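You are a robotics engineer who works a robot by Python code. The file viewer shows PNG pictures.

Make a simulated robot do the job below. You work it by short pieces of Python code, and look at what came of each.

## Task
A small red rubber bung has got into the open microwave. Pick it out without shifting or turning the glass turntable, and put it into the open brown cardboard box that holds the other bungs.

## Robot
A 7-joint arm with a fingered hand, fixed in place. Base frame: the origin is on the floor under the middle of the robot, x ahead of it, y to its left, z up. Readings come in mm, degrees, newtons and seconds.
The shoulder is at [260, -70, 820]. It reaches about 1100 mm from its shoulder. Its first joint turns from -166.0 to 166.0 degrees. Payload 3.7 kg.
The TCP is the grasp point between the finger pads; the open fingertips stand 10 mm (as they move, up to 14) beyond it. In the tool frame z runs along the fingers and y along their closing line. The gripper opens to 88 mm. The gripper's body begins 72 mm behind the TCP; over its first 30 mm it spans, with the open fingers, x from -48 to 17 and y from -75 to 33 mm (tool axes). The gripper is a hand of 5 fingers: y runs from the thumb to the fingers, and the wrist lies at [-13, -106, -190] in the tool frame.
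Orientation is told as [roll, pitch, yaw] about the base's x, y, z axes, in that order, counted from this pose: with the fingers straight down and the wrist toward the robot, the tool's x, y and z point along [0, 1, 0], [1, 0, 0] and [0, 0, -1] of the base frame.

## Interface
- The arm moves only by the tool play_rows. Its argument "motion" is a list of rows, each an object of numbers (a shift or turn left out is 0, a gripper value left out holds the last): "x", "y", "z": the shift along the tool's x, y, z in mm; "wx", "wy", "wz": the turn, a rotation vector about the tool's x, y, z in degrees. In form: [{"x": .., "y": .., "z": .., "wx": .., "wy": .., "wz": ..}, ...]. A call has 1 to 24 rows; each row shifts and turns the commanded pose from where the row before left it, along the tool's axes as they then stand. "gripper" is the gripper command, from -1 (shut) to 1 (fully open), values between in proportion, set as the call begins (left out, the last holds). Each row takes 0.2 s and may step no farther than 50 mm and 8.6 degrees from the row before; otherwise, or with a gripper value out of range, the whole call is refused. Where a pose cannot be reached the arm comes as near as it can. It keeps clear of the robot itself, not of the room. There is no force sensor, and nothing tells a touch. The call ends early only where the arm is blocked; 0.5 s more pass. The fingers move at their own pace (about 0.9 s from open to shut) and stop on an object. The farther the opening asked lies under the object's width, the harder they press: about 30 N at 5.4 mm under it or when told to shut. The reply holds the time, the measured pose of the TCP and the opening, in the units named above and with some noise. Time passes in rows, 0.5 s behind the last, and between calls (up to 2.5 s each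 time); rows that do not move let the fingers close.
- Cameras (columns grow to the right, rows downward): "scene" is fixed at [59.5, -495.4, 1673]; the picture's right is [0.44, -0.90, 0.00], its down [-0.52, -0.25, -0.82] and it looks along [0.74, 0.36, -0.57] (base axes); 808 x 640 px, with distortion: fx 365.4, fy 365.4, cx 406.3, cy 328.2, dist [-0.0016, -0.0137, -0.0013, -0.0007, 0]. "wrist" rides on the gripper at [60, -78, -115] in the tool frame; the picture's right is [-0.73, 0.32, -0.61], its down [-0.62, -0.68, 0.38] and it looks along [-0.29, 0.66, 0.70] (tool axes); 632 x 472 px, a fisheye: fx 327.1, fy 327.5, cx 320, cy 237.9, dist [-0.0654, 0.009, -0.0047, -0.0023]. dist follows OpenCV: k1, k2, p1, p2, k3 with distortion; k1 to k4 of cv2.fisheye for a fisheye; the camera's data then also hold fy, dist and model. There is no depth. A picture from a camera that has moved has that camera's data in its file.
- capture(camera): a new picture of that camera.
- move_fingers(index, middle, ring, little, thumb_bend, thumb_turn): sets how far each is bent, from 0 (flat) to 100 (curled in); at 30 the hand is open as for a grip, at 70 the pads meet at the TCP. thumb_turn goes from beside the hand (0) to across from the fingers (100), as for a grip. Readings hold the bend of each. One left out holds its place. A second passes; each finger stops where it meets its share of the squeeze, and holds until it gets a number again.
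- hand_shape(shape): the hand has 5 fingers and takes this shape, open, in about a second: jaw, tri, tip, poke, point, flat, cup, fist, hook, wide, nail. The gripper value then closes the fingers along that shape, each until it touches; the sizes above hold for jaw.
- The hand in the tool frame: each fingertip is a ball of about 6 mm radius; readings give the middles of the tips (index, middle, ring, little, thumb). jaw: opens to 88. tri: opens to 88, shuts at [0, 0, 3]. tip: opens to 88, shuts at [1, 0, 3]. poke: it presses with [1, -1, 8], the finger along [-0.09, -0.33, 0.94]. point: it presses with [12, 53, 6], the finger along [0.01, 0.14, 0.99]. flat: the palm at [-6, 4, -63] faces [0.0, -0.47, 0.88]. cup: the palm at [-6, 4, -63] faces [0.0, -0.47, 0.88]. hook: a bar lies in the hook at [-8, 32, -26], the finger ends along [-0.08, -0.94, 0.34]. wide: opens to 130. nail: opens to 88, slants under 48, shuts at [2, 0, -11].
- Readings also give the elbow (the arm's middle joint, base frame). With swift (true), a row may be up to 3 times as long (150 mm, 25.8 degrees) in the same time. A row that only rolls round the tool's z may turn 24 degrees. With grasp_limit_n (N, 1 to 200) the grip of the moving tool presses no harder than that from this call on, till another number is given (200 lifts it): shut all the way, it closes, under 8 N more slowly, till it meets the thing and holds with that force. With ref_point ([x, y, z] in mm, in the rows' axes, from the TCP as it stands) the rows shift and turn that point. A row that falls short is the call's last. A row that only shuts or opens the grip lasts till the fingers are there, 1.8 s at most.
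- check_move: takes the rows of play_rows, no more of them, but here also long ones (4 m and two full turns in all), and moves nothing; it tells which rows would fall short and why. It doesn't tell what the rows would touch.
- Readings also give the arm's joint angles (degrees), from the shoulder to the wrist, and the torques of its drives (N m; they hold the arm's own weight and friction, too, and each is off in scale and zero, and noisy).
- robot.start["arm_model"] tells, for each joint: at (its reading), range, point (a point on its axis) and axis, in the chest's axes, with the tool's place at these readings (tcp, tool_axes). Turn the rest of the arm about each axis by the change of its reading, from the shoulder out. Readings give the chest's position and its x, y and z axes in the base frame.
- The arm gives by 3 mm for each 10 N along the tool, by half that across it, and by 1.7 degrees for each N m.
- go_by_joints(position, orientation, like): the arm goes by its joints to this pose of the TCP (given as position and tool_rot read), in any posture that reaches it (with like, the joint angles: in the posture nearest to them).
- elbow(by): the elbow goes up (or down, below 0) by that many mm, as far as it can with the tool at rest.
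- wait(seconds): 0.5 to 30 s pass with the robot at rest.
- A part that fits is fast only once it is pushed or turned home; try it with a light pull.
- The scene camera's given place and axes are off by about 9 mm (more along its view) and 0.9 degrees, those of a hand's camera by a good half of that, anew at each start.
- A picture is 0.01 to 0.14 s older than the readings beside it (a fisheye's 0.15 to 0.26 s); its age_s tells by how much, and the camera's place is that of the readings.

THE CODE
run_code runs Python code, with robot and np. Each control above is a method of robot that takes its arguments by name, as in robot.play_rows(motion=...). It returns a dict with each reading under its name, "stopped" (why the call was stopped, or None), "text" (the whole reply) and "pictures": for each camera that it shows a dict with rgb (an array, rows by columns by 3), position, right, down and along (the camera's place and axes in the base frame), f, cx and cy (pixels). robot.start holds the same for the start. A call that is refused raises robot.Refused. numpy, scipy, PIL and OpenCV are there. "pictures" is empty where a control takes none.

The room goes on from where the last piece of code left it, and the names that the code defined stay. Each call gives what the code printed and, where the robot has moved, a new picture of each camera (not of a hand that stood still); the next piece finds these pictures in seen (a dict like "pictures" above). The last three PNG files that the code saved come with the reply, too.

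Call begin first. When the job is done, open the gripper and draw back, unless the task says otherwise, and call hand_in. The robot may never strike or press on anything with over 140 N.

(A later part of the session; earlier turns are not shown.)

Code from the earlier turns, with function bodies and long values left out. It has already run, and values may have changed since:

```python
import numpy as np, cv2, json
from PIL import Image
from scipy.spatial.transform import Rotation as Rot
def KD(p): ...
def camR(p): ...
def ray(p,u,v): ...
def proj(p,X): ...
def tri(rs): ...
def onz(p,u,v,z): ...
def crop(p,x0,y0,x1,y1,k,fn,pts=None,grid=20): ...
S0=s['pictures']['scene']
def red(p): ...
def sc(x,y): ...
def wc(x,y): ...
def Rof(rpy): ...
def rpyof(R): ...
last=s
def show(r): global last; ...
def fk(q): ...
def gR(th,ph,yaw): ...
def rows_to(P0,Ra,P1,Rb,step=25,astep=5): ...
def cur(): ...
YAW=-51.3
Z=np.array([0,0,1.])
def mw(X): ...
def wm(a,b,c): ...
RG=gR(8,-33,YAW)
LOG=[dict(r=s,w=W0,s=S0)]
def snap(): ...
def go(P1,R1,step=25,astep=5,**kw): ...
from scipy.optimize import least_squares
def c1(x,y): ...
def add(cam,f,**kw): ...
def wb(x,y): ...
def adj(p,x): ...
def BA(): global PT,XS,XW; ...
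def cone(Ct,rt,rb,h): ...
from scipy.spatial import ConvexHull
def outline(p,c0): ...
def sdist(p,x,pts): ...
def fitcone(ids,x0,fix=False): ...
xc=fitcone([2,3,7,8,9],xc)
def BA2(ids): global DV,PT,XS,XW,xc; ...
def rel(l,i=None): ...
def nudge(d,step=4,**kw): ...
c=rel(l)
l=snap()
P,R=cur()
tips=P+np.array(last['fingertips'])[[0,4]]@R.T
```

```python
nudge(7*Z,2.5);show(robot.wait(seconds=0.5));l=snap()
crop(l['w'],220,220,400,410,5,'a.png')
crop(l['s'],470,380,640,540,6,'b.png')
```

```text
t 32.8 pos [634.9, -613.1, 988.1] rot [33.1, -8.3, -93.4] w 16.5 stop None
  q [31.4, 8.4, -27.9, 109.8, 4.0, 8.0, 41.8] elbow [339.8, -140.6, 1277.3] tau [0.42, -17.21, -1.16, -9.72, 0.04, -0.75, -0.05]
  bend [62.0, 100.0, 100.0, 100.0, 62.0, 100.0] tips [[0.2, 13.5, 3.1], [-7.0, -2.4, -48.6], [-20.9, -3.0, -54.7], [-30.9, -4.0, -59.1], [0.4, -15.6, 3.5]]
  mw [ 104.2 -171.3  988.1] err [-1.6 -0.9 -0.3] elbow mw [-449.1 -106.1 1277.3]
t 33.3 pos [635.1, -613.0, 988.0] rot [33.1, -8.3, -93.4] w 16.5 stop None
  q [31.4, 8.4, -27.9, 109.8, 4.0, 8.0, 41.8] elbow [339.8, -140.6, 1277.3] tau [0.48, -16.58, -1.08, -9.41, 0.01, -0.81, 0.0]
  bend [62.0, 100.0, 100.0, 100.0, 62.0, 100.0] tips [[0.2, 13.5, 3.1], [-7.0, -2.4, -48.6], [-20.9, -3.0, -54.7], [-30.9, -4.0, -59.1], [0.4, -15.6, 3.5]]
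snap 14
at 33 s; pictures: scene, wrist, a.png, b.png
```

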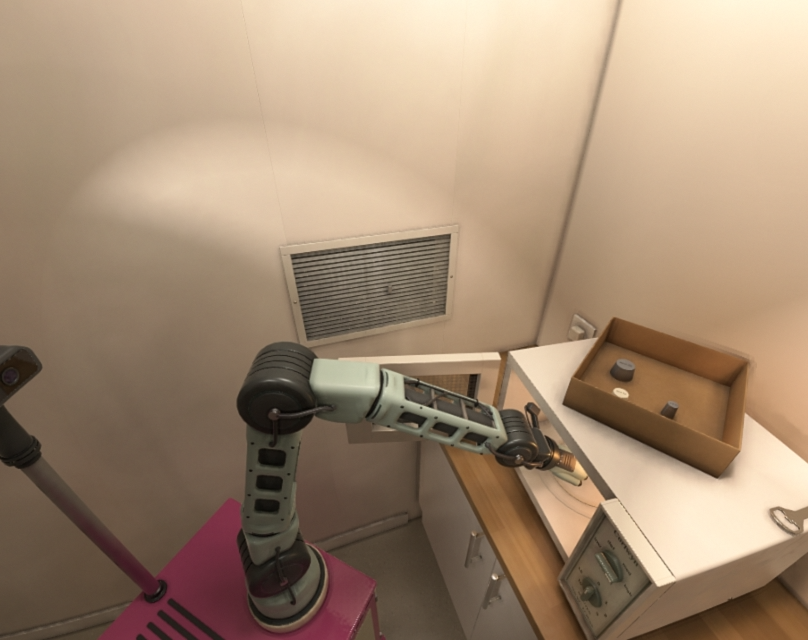

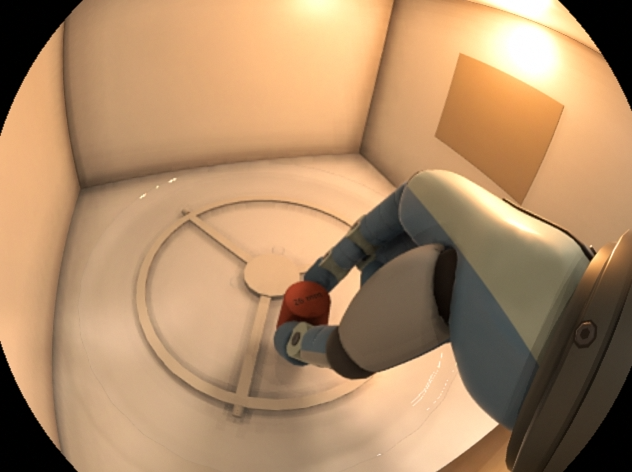

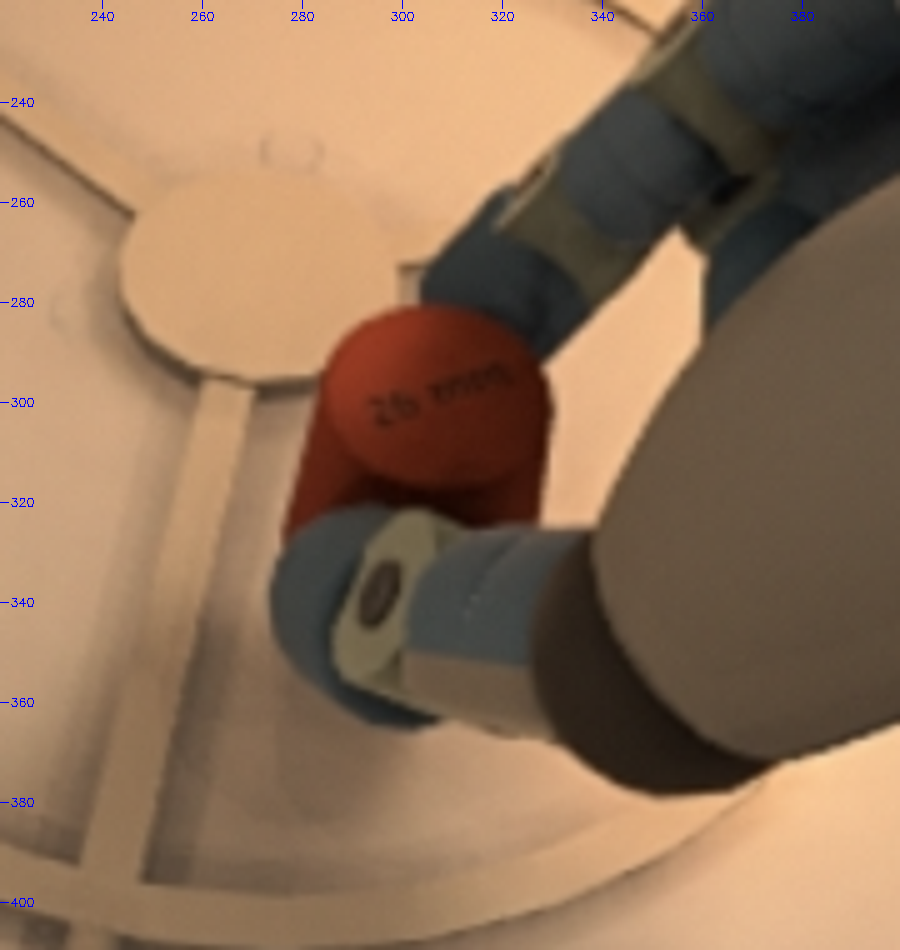

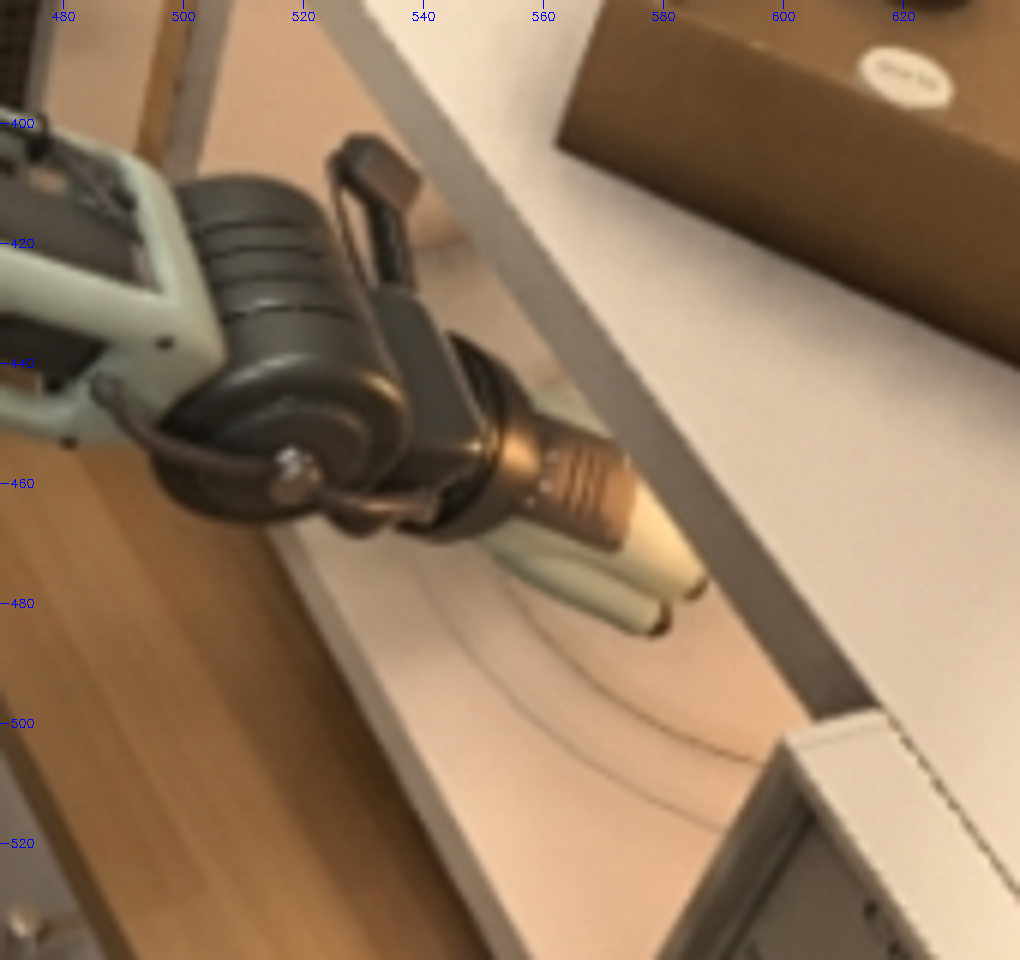

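```python
P,R=cur();m=mw(P)
way=[P,wm(80,m[1],991),wm(55,m[1],1008),wm(10,m[1],1020)]
rows=[]
for a,b in zip(way[:-1],way[1:]): rows+=rows_to(a,R,b,R,7)
print(len(rows))
show(robot.play_rows(motion=rows));print(mw(last['position']));l=snap()
go(wm(-90,-168,1040),RG,12);show(robot.wait(seconds=0.5));l=snap()
Image.fromarray(np.hstack([LOG[3]['w']['rgb'][100:300,80:360],l['w']['rgb'][100:300,80:360]])).resize((1680,600),Image.BICUBIC).save('a.png')
```

```text
16
t 37.0 pos [576.7, -537.8, 1020.8] rot [33.1, -8.3, -93.4] w 16.5 stop None
  q [17.2, -6.6, -37.5, 119.2, -35.5, 13.4, 76.7] elbow [230.0, -89.2, 1288.2] tau [0.04, -7.4, 0.41, -9.79, 0.0, -0.68, -0.04]
  bend [62.0, 100.0, 100.0, 100.0, 62.0, 100.0] tips [[0.2, 13.5, 3.1], [-7.0, -2.4, -48.6], [-20.9, -3.0, -54.7], [-30.9, -4.0, -59.1], [0.4, -15.6, 3.5]]
[   9.  -169.6 1020.8]
snap 15
t 39.4 pos [516.9, -459.9, 1041.6] rot [32.9, -7.9, -93.5] w 16.9 stop None
  q [24.7, -21.0, -25.7, 127.6, -44.3, 21.9, 83.4] elbow [131.0, -31.7, 1266.4] tau [-0.06, -0.98, 1.26, -10.03, -0.09, -0.53, -0.02]
  bend [61.0, 100.0, 100.0, 100.0, 61.0, 100.0] tips [[-0.4, 13.3, 4.3], [-7.0, -2.4, -48.6], [-21.1, -2.8, -55.0], [-30.9, -4.0, -59.1], [0.7, -15.8, 2.3]]
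  mw [ -89.1 -167.6 1041.6] err [ 0.9 -0.4  1.6] elbow mw [-664.6 -201.  1266.4]
t 39.9 pos [517.0, -460.0, 1041.6] rot [32.8, -7.8, -93.3] w 16.9 stop None
  q [24.7, -21.0, -25.7, 127.6, -44.3, 21.9, 83.3] elbow [132.4, -30.2, 1270.9] tau [0.59, -1.18, 1.5, -9.79, -0.21, -0.63, 0.05]
  bend [61.0, 100.0, 100.0, 100.0, 61.0, 100.0] tips [[-0.4, 13.3, 4.3], [-7.0, -2.4, -48.6], [-21.1, -2.8, -55.0], [-30.9, -4.0, -59.1], [0.7, -15.8, 2.3]]
snap 16
at 40 s; pictures: scene, wrist, a.png
```

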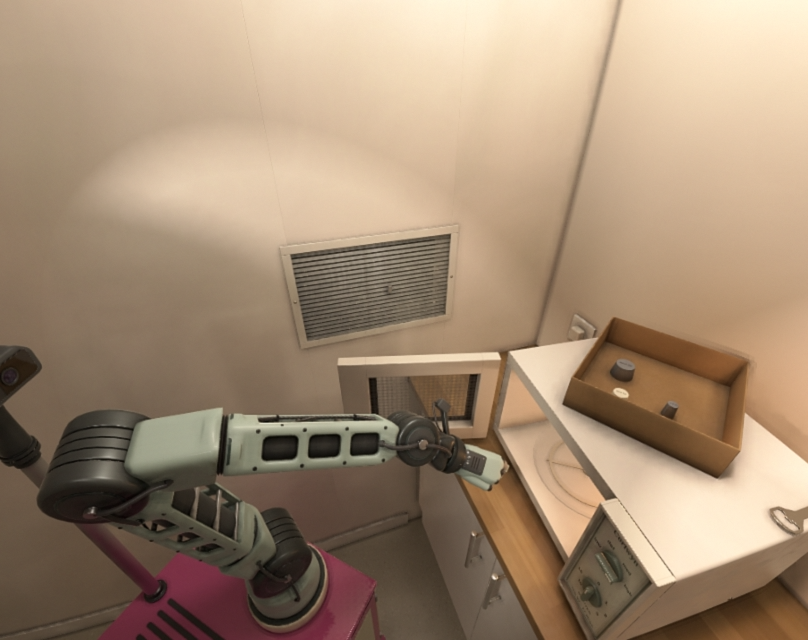

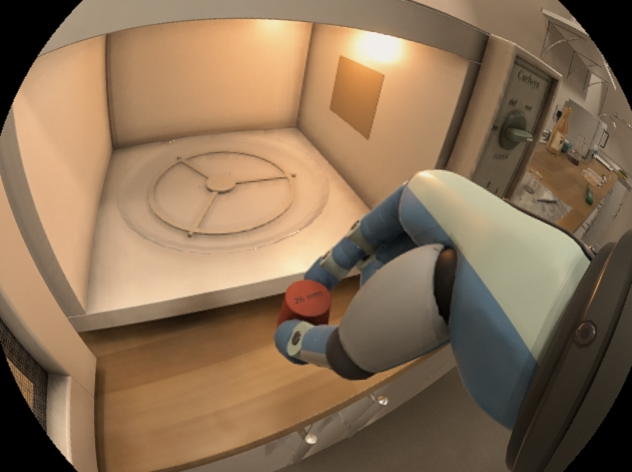

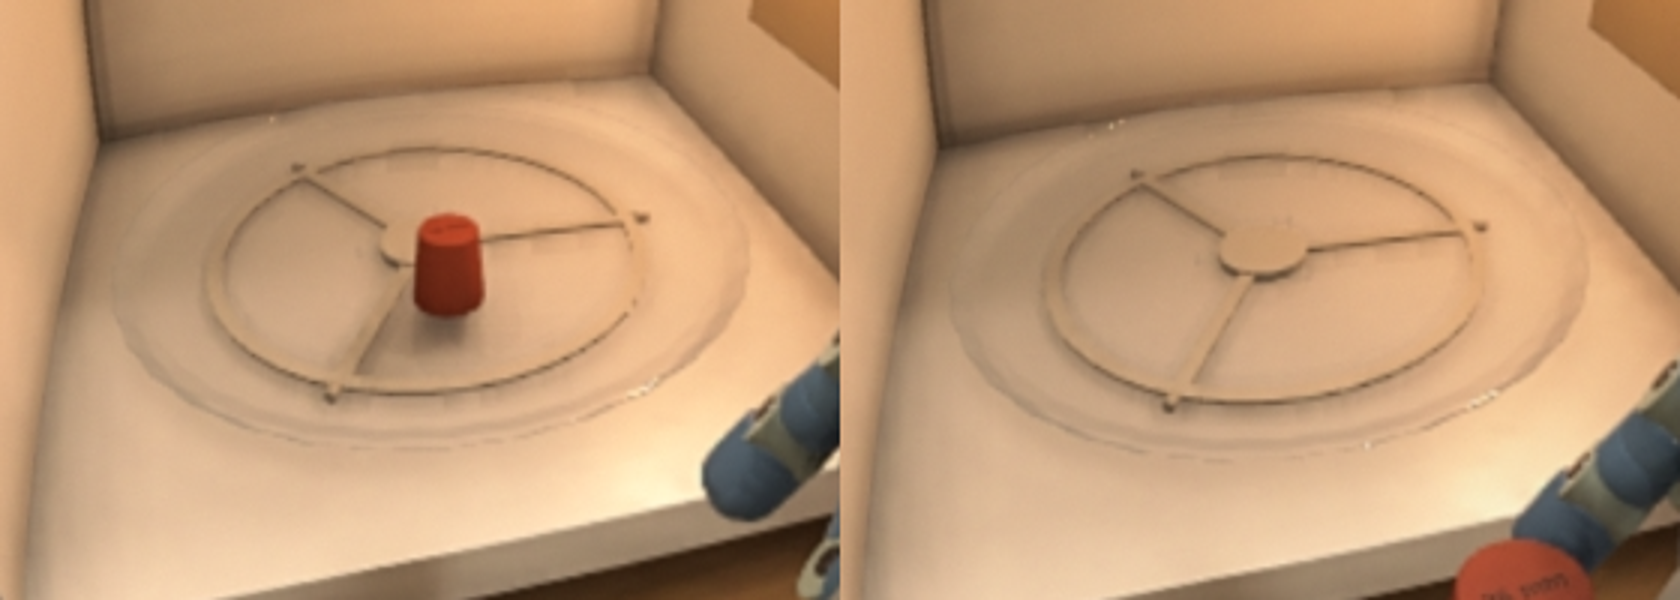

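```python
go(wm(-90,-168,1310),RG,20);show(robot.wait(seconds=0.5));l=snap()
crop(LOG[16]['w'],260,260,350,350,11,'a.png',grid=10)
crop(l['w'],260,260,350,350,11,'b.png',grid=10)
print(np.linalg.norm(np.diff(fk(last['joint angles'])[2][[1,3,5]],axis=0),axis=1))
```

```text
t 43.0 pos [515.2, -458.9, 1308.9] rot [33.0, -8.2, -93.5] w 16.2 stop None
  q [10.2, -20.1, -29.8, 88.1, -29.1, 57.4, 63.1] elbow [132.2, -69.8, 1270.8] tau [0.16, 0.25, 1.99, -9.18, -0.12, -0.67, -0.04]
  bend [62.0, 100.0, 100.0, 100.0, 62.0, 100.0] tips [[-0.4, 13.3, 4.3], [-7.0, -2.4, -48.6], [-21.1, -2.8, -55.0], [-30.9, -4.0, -59.1], [0.0, -16.4, 2.2]]
  mw [ -91.  -168.3 1308.9] err [-0.8  0.6 -1.1] elbow mw [-634.1 -223.9 1270.8]
t 43.5 pos [515.0, -459.0, 1308.9] rot [33.1, -8.2, -93.4] w 16.2 stop None
  q [10.2, -20.1, -29.8, 88.1, -29.1, 57.3, 63.1] elbow [132.0, -67.5, 1271.1] tau [0.81, -0.34, 2.22, -8.61, -0.24, -0.81, 0.02]
  bend [62.0, 100.0, 100.0, 100.0, 62.0, 100.0] tips [[-0.4, 13.3, 4.3], [-7.0, -2.4, -48.6], [-21.1, -2.8, -55.0], [-30.9, -4.0, -59.1], [0.0, -16.4, 2.2]]
snap 17
[468.3 415.7]
at 44 s; pictures: scene, wrist, a.png, b.png
```

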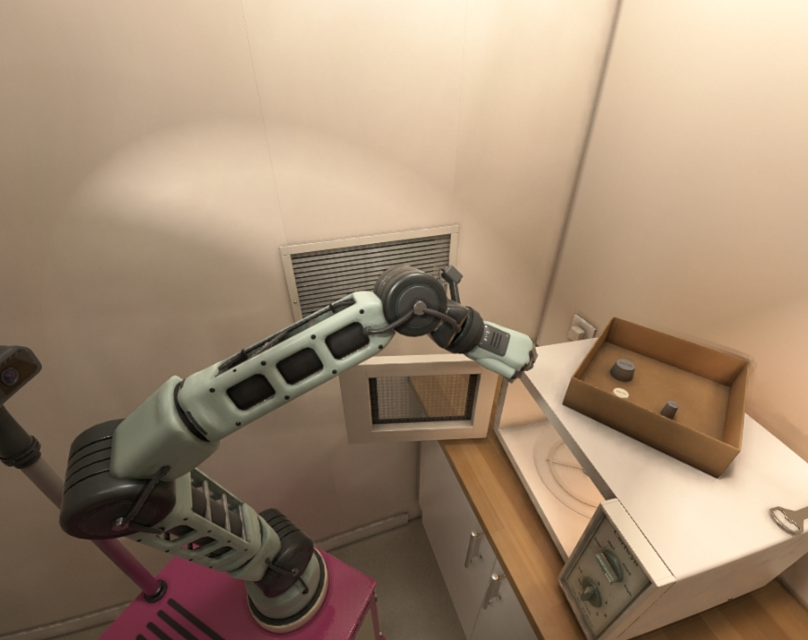

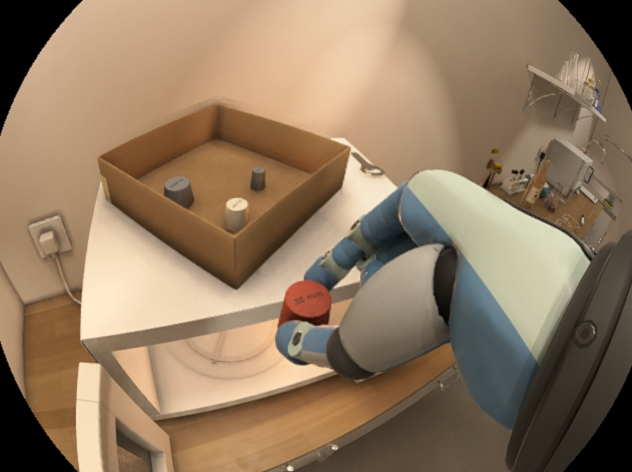

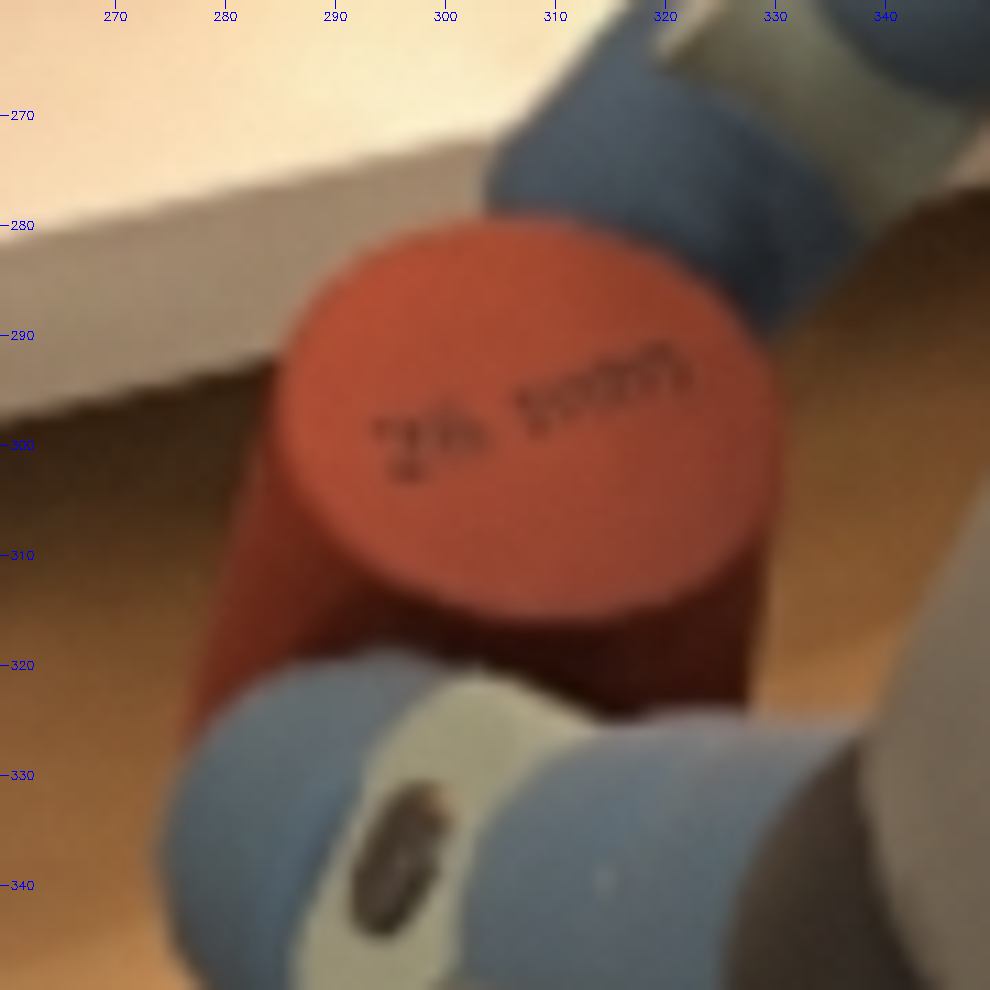

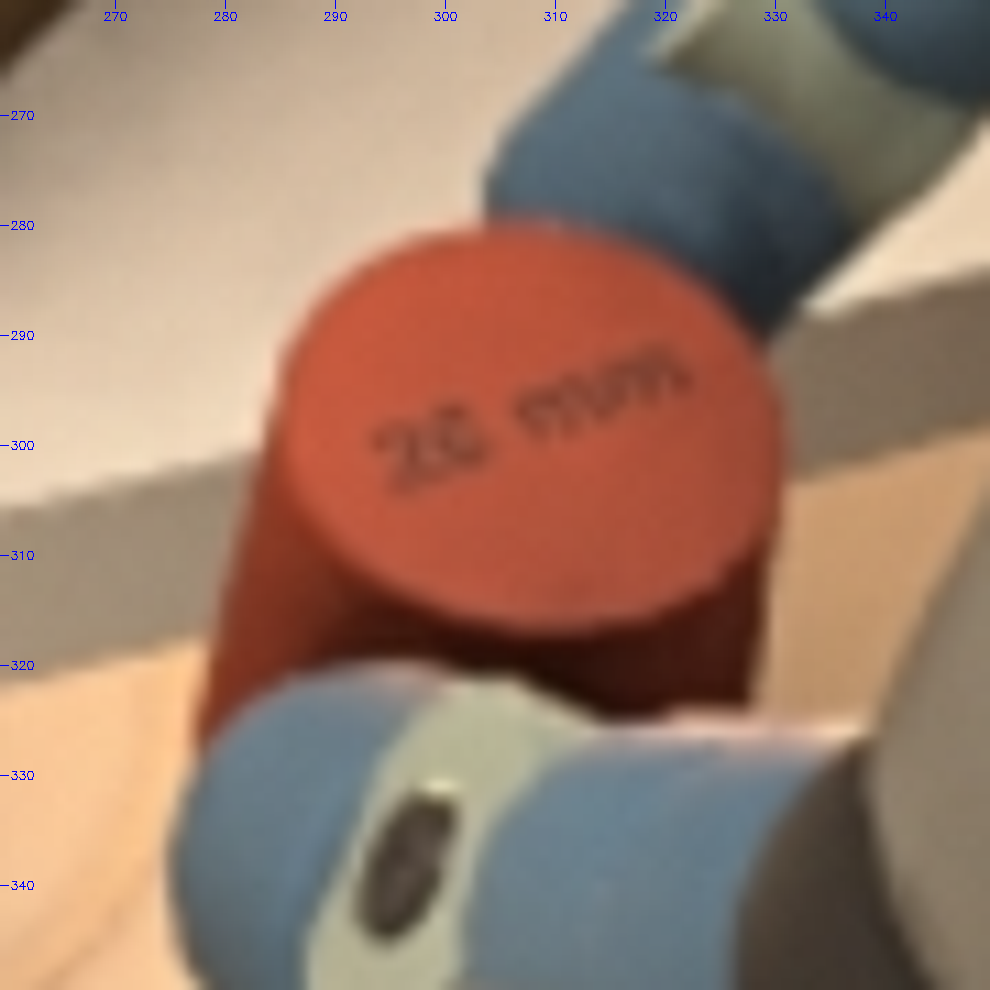

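```python
def cc(x,y): return (260+(x+.5)/11-.5,260+(y+.5)/11-.5)
top=np.array([cc(*p) for p in [(278,400),(300,322),(365,255),(440,226),(520,216),(610,228),(690,268),(750,330),(785,420),(775,510),(730,575),(650,618),(560,636),(470,622),(390,585),(320,515),(287,455)]])
side=np.array([cc(*p) for p in [(250,490),(228,580),(203,690),(775,560),(762,640),(752,700)]])
w=adj(LOG[17]['w'],XW);P,R=cur()
def circ(x,d,r):
    Rb=Rot.from_rotvec(np.radians([x[3],x[4],0])).as_matrix();a=np.linspace(0,2*np.pi,90,endpoint=False)
    return x[:3]+(np.c_[r*np.cos(a),r*np.sin(a),-d+0*a])@Rb.T
def hd(q,pts): h=ConvexHull(q).equations;return (pts@h[:,:2].T+h[:,2]).max(1)
def res(x):
    t=proj(w,circ(x,0,10.4));b=proj(w,circ(x,26.5,12.6))
    return np.r_[hd(t,top),hd(np.vstack([t,b]),side)]
r=least_squares(res,np.r_[P+8*Z,0,0]);x=r.x
ax=Rot.from_rotvec(np.radians([x[3],x[4],0])).apply(Z)
BT=R.T@(x[:3]-P);BA_=R.T@ax
print('top in tool',BT,'axis in tool',np.round(BA_,3).tolist(),'tilt',np.degrees(np.arccos(ax[2])),'rms',r.fun.std(),'up in tool',np.round(R.T@Z,3).tolist())
print('lowest point rel TCP',circ(x,26.5,12.6)[:,2].min()-P[2], 'bottom centre',x[2]-26.5*ax[2]-P[2])
print('theta',np.degrees(np.arcsin(BA_[1])),'phi',-np.degrees(np.arctan2(BA_[0],-BA_[2])))
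Sa=adj(S0,XS);w1=adj(LOG[1]['w'],XW)
X,e=tri([ray(w1,*c1(470,158)),ray(Sa,*sc(929,259))]);print('floor far corner',mw(X),e)
crop(LOG[17]['w'],80,80,380,300,4,'a.png')
```

```text
top in tool [ 5.1  0.3 -4.2] axis in tool [0.54, 0.083, -0.838] tilt 3.4316223847615186 rms 0.16674266811426877 up in tool [0.541, 0.143, -0.829]
lowest point rel TCP -20.890312062125304 bottom centre -20.13611087029176
theta 4.783007606103693 phi -32.781372199930175
floor far corner [ 359.4 -195.1 1189.3] [0.2, 0.2]
at 44 s; pictures: a.png
```

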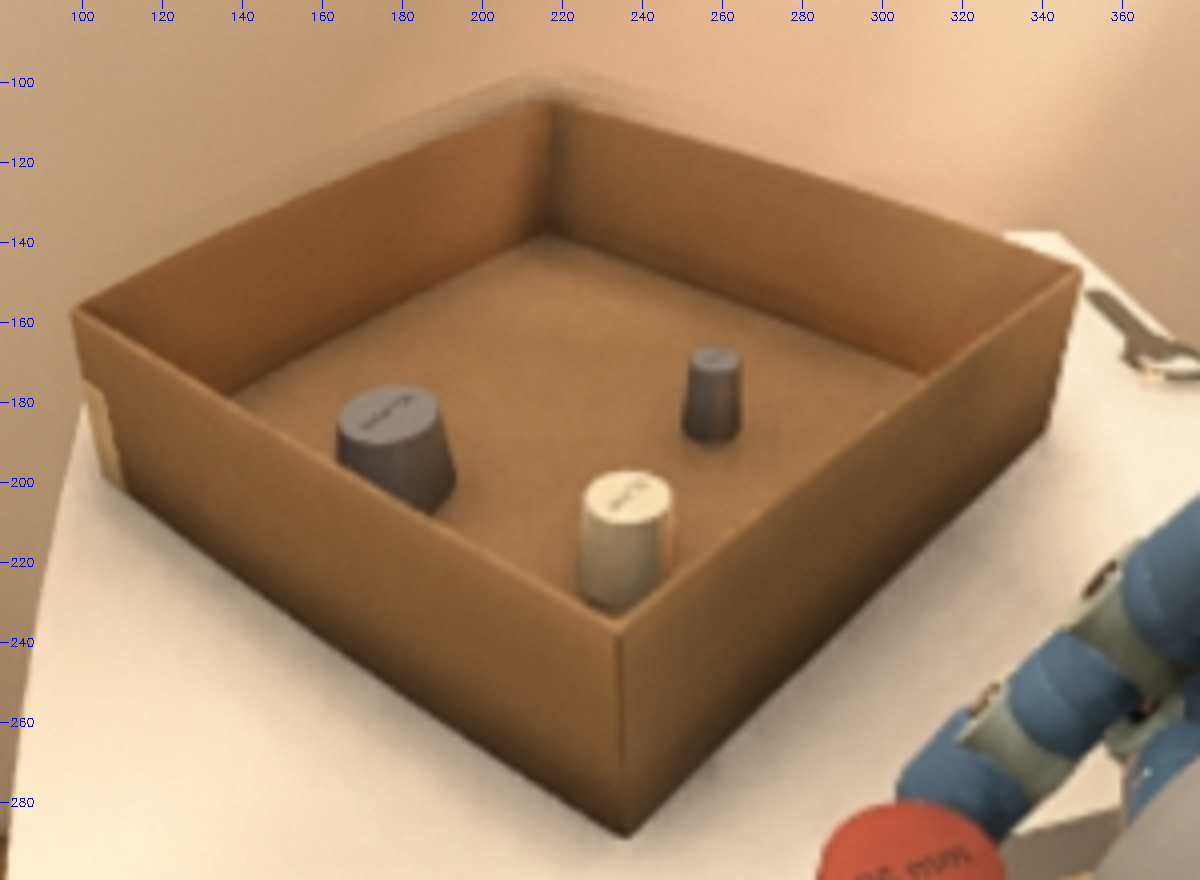

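```python
RP=gR(4,-28,YAW);print('tilt of bung',np.degrees(np.arccos((RP@BA_)[2])))
P,R=cur()
way=[(P,R),(wm(60,-165,1305),RP),(wm(150,-165,1288),RP),(wm(205,-165,1260),RP),(wm(246,-165,1228),RP),(wm(246,-165,1208),RP)]
rows=[]
for a,b in zip(way[:-1],way[1:]): rows+=rows_to(*a,*b,45)
t=robot.check_move(motion=rows)['text'];print(t)
if 'every row is in reach' in t:
    go(*way[1],15);go(*way[2],12);show(robot.wait(seconds=0.5));l=snap()
    crop(l['w'],60,100,440,440,3,'a.png')
```

```text
tilt of bung 4.83116375277588
every row is in reach
fingertips at the last pose, as now bent (base frame): [[728.0, -736.0, 1205.0], [698.0, -716.0, 1248.0], [683.0, -714.0, 1246.0], [672.0, -713.0, 1245.0], [728.0, -706.0, 1205.0]]
t 46.2 pos [610.8, -576.6, 1304.3] rot [28.2, -3.8, -92.3] w 16.2 stop None
  q [14.1, 8.1, -51.6, 64.6, 7.6, 61.6, 37.9] elbow [340.8, -126.1, 1276.0] tau [0.11, -13.54, -1.83, -8.93, -0.06, -0.72, 0.04]
  bend [62.0, 100.0, 100.0, 100.0, 62.0, 100.0] tips [[-0.4, 13.3, 4.3], [-7.0, -2.4, -48.6], [-21.1, -2.8, -55.0], [-30.9, -4.0, -59.1], [0.0, -16.4, 2.2]]
  mw [  60.6 -167.2 1304.3] err [-1.3 -1.9 -0.7] elbow mw [-459.7  -96.3 1276. ]
t 48.3 pos [669.0, -644.1, 1288.8] rot [28.0, -3.9, -92.3] w 17.4 stop None
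  q [28.5, 21.7, -48.1, 50.6, 21.8, 65.0, 33.6] elbow [419.1, -192.4, 1244.0] tau [0.18, -22.64, -3.03, -8.0, -0.02, -0.81, 0.05]
  bend [61.0, 100.0, 100.0, 100.0, 60.0, 100.0] tips [[-0.4, 13.3, 4.3], [-7.0, -2.4, -48.6], [-21.1, -2.8, -55.0], [-30.9, -4.0, -59.1], [0.7, -15.9, 2.3]]
  mw [ 149.7 -164.  1288.8] err [0.6 0.8 0.8] elbow mw [-359.1  -76.6 1244. ]
t 48.8 pos [668.9, -644.0, 1288.8] rot [28.1, -3.9, -92.3] w 17.4 stop None
  q [28.4, 21.7, -48.2, 50.7, 21.8, 65.0, 33.6] elbow [419.1, -192.4, 1244.0] tau [0.36, -22.42, -2.99, -8.22, 0.08, -0.74, 0.06]
  bend [61.0, 100.0, 100.0, 100.0, 60.0, 100.0] tips [[-0.4, 13.3, 4.3], [-7.0, -2.4, -48.6], [-21.1, -2.8, -55.0], [-30.9, -4.0, -59.1], [0.7, -15.9, 2.3]]
snap 18
at 49 s; pictures: scene, wrist, a.png
```

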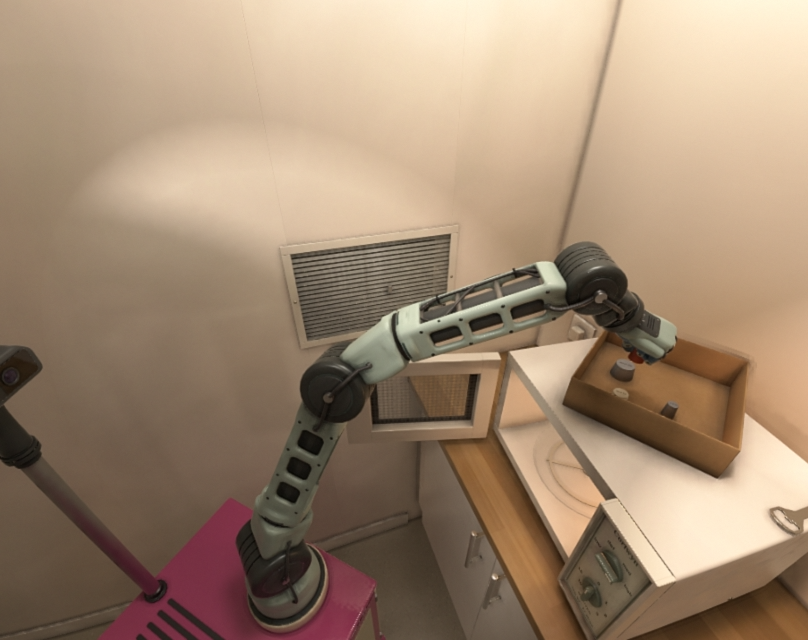

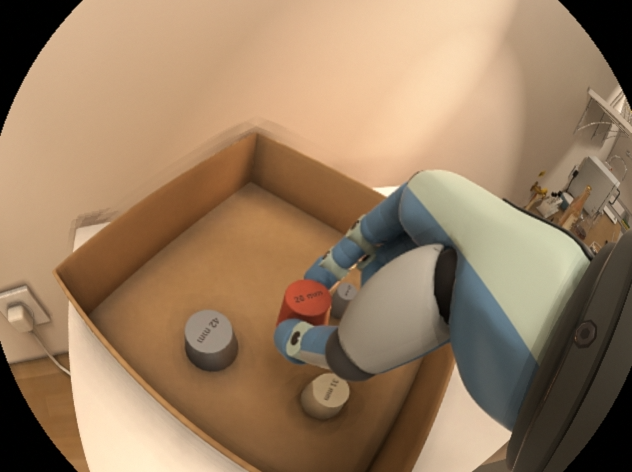

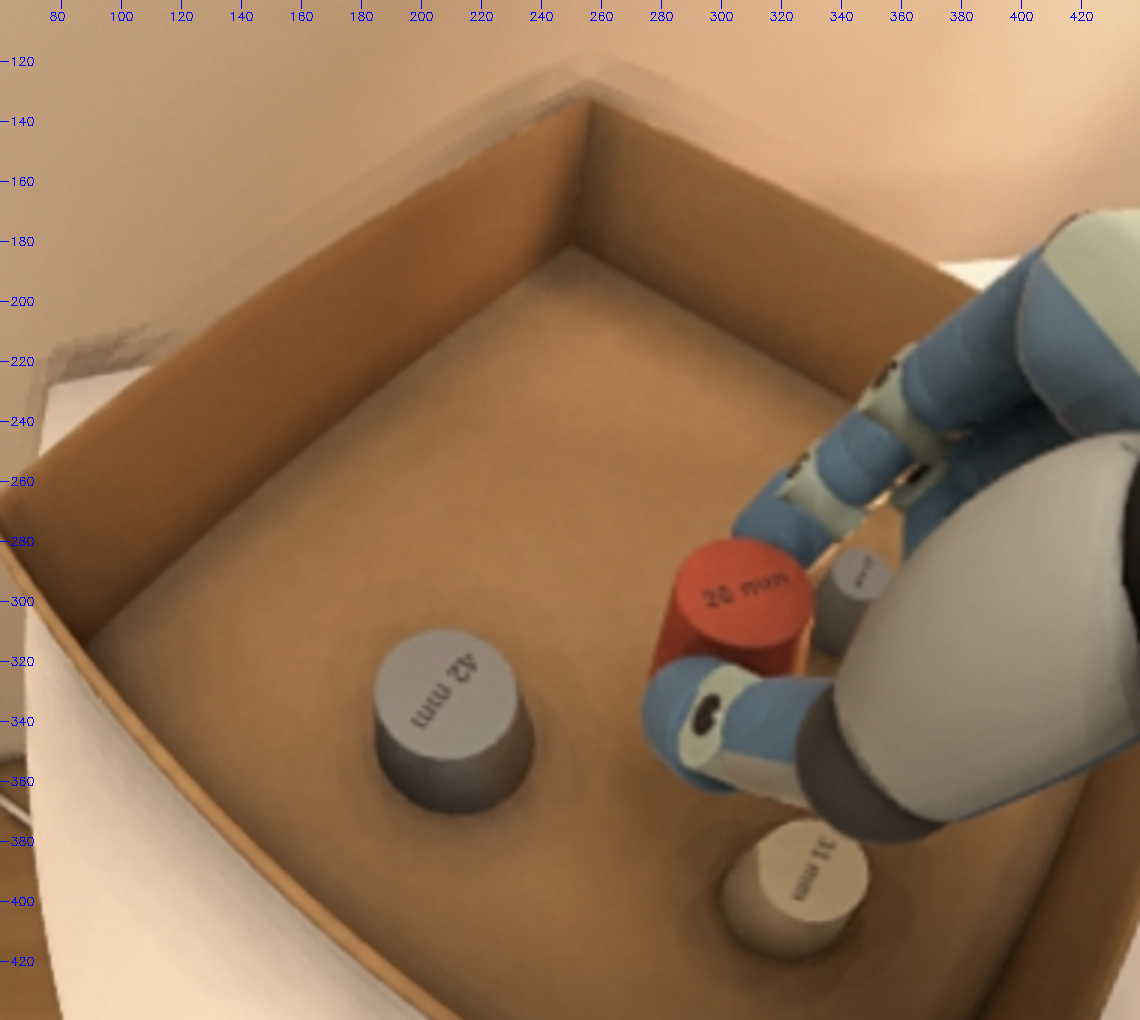

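```python
def c18(x,y): return (60+(x+.5)/3-.5,100+(y+.5)/3-.5)
def c17(x,y): return (80+(x+.5)/4-.5,80+(y+.5)/4-.5)
w17=adj(LOG[17]['w'],XW);w18=adj(LOG[18]['w'],XW)
for n,a,b,c_ in [('floor',(545,232),(572,245),(929,259)),('rim',(553,97),(592,98),(988,180)),('g1',(715,358),(862,574),(759,313)),('g2',(389,414),(446,693),(616,191)),('g3',(628,497),(813,868),(603,278))]:
    X,e=tri([ray(w17,*c17(*a)),ray(w18,*c18(*b))]);X2,e2=tri([ray(w17,*c17(*a)),ray(w18,*c18(*b)),ray(Sa,*sc(*c_))]);print(n,mw(X),e,mw(X2),e2)
go(*way[3],10);l=snap()
if mw(last['elbow'])[1]<-50:
    go(wm(246,-165,1228),RP,8);show(robot.wait(seconds=0.5));l=snap()
crop(l['s'],260,240,760,520,3,'a.png')
```

```text
floor [ 370.2 -195.5 1186.8] [0.3, 0.3] [ 363.5 -194.1 1189.5] [0.8, 1.8, 2.3]
rim [ 369.9 -196.8 1251.6] [0.8, 0.8] [ 364.6 -195.6 1253.9] [1.0, 0.8, 0.4]
g1 [ 193.7 -227.  1214.3] [0.5, 0.5] [ 191.2 -225.9 1214.7] [1.5, 1.7, 2.8]
g2 [ 186.1 -117.5 1213.5] [0.4, 0.4] [ 182.8 -116.8 1215.5] [1.0, 2.0, 2.5]
g3 [ 124.7 -183.  1213.1] [0.2, 0.2] [ 122.7 -181.9 1214. ] [1.0, 1.7, 2.4]
t 50.6 pos [703.3, -688.0, 1260.1] rot [27.8, -4.0, -91.7] w 17.4 stop None
  q [34.9, 29.0, -45.4, 43.3, 26.4, 65.4, 33.2] elbow [448.9, -240.6, 1214.9] tau [-0.02, -26.73, -3.44, -7.69, 0.07, -0.83, 0.04]
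  bend [62.0, 100.0, 100.0, 100.0, 61.0, 100.0] tips [[-0.4, 13.3, 4.3], [-7.0, -2.4, -48.6], [-21.1, -2.8, -55.0], [-30.9, -4.0, -59.1], [0.7, -15.9, 2.3]]
  mw [ 205.4 -164.7 1260.1] err [ 0.5 -0.1  0.1] elbow mw [-302.8  -83.5 1214.9]
snap 19
t 52.3 pos [726.9, -719.7, 1227.0] rot [28.2, -3.7, -92.3] w 17.4 stop None
  q [38.1, 34.1, -43.9, 39.3, 28.5, 64.3, 34.5] elbow [467.6, -269.4, 1192.3] tau [0.52, -28.82, -3.13, -7.68, 0.16, -0.8, 0.01]
  bend [62.0, 100.0, 100.0, 100.0, 61.0, 100.0] tips [[-0.4, 13.3, 4.3], [-7.0, -2.4, -48.6], [-21.1, -2.8, -55.0], [-30.9, -4.0, -59.1], [0.7, -15.9, 2.3]]
  mw [ 244.9 -166.1 1227. ] err [-1.5  0.2 -1. ] elbow mw [-268.6  -86.9 1192.3]
t 52.8 pos [727.2, -719.6, 1227.0] rot [28.2, -3.7, -92.3] w 16.7 stop None
  q [38.0, 34.1, -43.9, 39.4, 28.5, 64.2, 34.5] elbow [467.6, -269.4, 1192.3] tau [0.25, -29.54, -3.44, -7.87, 0.06, -0.72, 0.01]
  bend [62.0, 100.0, 100.0, 100.0, 61.0, 100.0] tips [[-0.4, 13.3, 4.3], [-7.0, -2.4, -48.6], [-21.1, -2.8, -55.0], [-30.9, -4.0, -59.1], [-1.3, -15.8, 1.9]]
snap 20
at 53 s; pictures: scene, wrist, a.png
```

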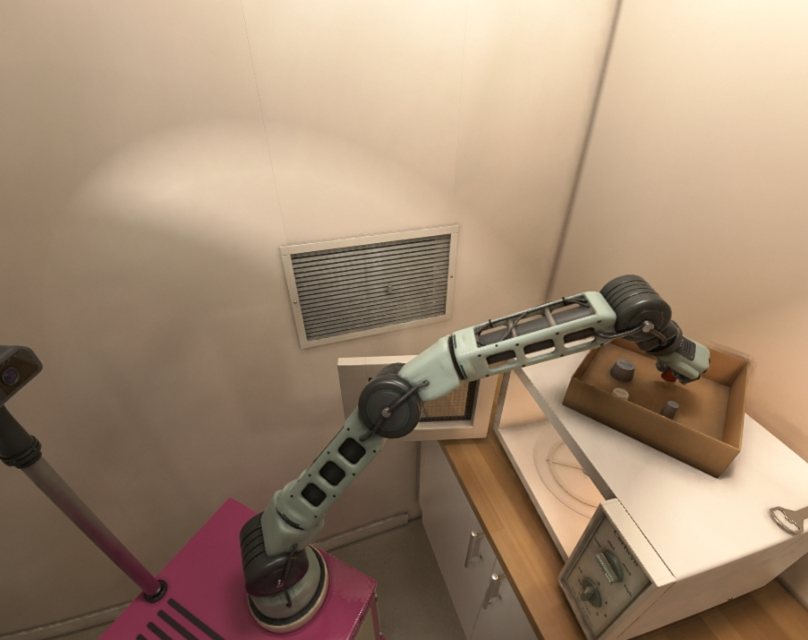

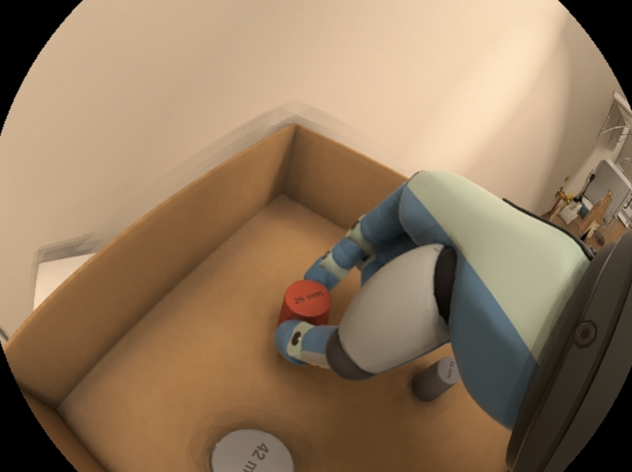

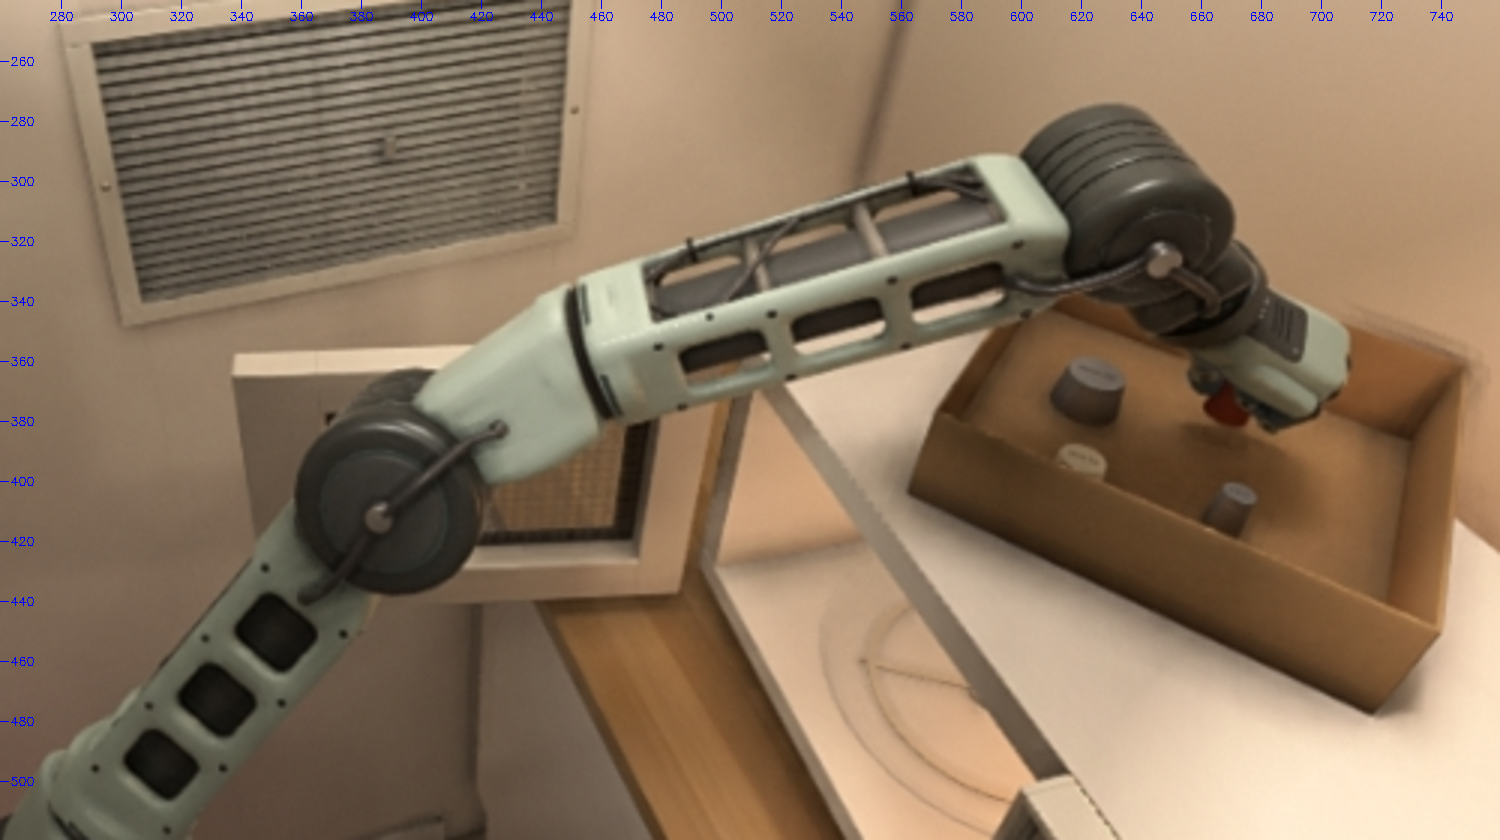

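```python
w20=adj(LOG[20]['w'],XW)
X,e=tri([ray(w18,*c18(572,245)),ray(w20,283,194)]);print('floor far',mw(X),e)
X,e=tri([ray(w18,*c18(88,642)),ray(w20,57,408)]);print('floor left',mw(X),e)
def bc(p):
    im=p['rgb'][265:345,265:345].astype(float);m=(im[...,0]>1.9*im[...,1])&(im[...,0]>110)
    ys,xs=np.nonzero(m);return np.round([xs.mean()+265,ys.mean()+265,m.sum()],2).tolist()
print(bc(LOG[20]['w']))
ims=[]
for dz in (13,3,2):
    nudge(-dz*Z,3);robot.wait(seconds=0.5);l=snap();print(bc(l['w']))
    ims.append(np.hstack([np.array(Image.fromarray(l['w']['rgb'][260:380,250:370]).resize((480,480),Image.BICUBIC)),np.array(Image.fromarray(l['s']['rgb'][350:410,640:700]).resize((480,480),Image.BICUBIC))]))
Image.fromarray(np.vstack(ims)).save('a.png')
```

```text
floor far [ 349.  -189.3 1203.7] [0.2, 0.2]
floor left [ 224.8  -18.9 1196.1] [0.2, 0.2]
[306.28, 298.79, 1393.0]
t 54.1 pos [728.5, -719.5, 1214.4] rot [28.2, -3.8, -92.2] w 16.7 stop None
  q [35.6, 33.3, -46.1, 43.6, 29.5, 61.7, 33.2] elbow [467.3, -257.6, 1192.9] tau [0.29, -28.93, -3.99, -7.67, 0.0, -0.82, 0.0]
  bend [62.0, 100.0, 100.0, 100.0, 62.0, 100.0] tips [[-0.4, 13.3, 4.3], [-7.0, -2.4, -48.6], [-21.1, -2.8, -55.0], [-30.9, -4.0, -59.1], [-0.5, -16.3, 1.9]]
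  mw [ 245.8 -164.7 1214.4] err [1.3 0.1 0.4] elbow mw [-278.   -79.8 1192.9]
snap 21
[306.78, 298.75, 1241.0]
t 55.2 pos [728.0, -720.5, 1210.3] rot [28.2, -3.8, -92.3] w 16.7 stop None
  q [35.2, 33.2, -46.1, 44.5, 29.4, 61.0, 33.0] elbow [470.6, -254.7, 1194.3] tau [0.87, -28.99, -3.52, -8.41, 0.14, -0.65, 0.03]
  bend [62.0, 100.0, 100.0, 100.0, 62.0, 100.0] tips [[-0.4, 13.3, 4.3], [-7.0, -2.4, -48.6], [-21.1, -2.8, -55.0], [-30.9, -4.0, -59.1], [-0.5, -16.3, 1.9]]
  mw [ 246.2 -165.7 1210.3] err [-0.5 -1.  -1.1] elbow mw [-278.2  -75.4 1194.3]
snap 22
[306.85, 298.74, 1255.0]
t 56.1 pos [730.4, -720.1, 1210.1] rot [28.2, -3.8, -92.3] w 16.7 stop None
  q [34.9, 33.0, -46.1, 45.1, 29.3, 60.6, 32.9] elbow [474.0, -256.5, 1194.6] tau [0.28, -28.91, -4.05, -7.96, 0.09, -0.8, -0.02]
  bend [62.0, 100.0, 100.0, 100.0, 62.0, 100.0] tips [[-0.4, 13.3, 4.3], [-7.0, -2.4, -48.6], [-21.1, -2.8, -55.0], [-30.9, -4.0, -59.1], [-0.5, -16.3, 1.9]]
  mw [ 247.4 -163.6 1210.1] err [2.4 0.4 1.8] elbow mw [-274.7  -73.9 1194.6]
snap 23
[306.8, 298.73, 1234.0]
at 57 s; pictures: scene, wrist, a.png
```

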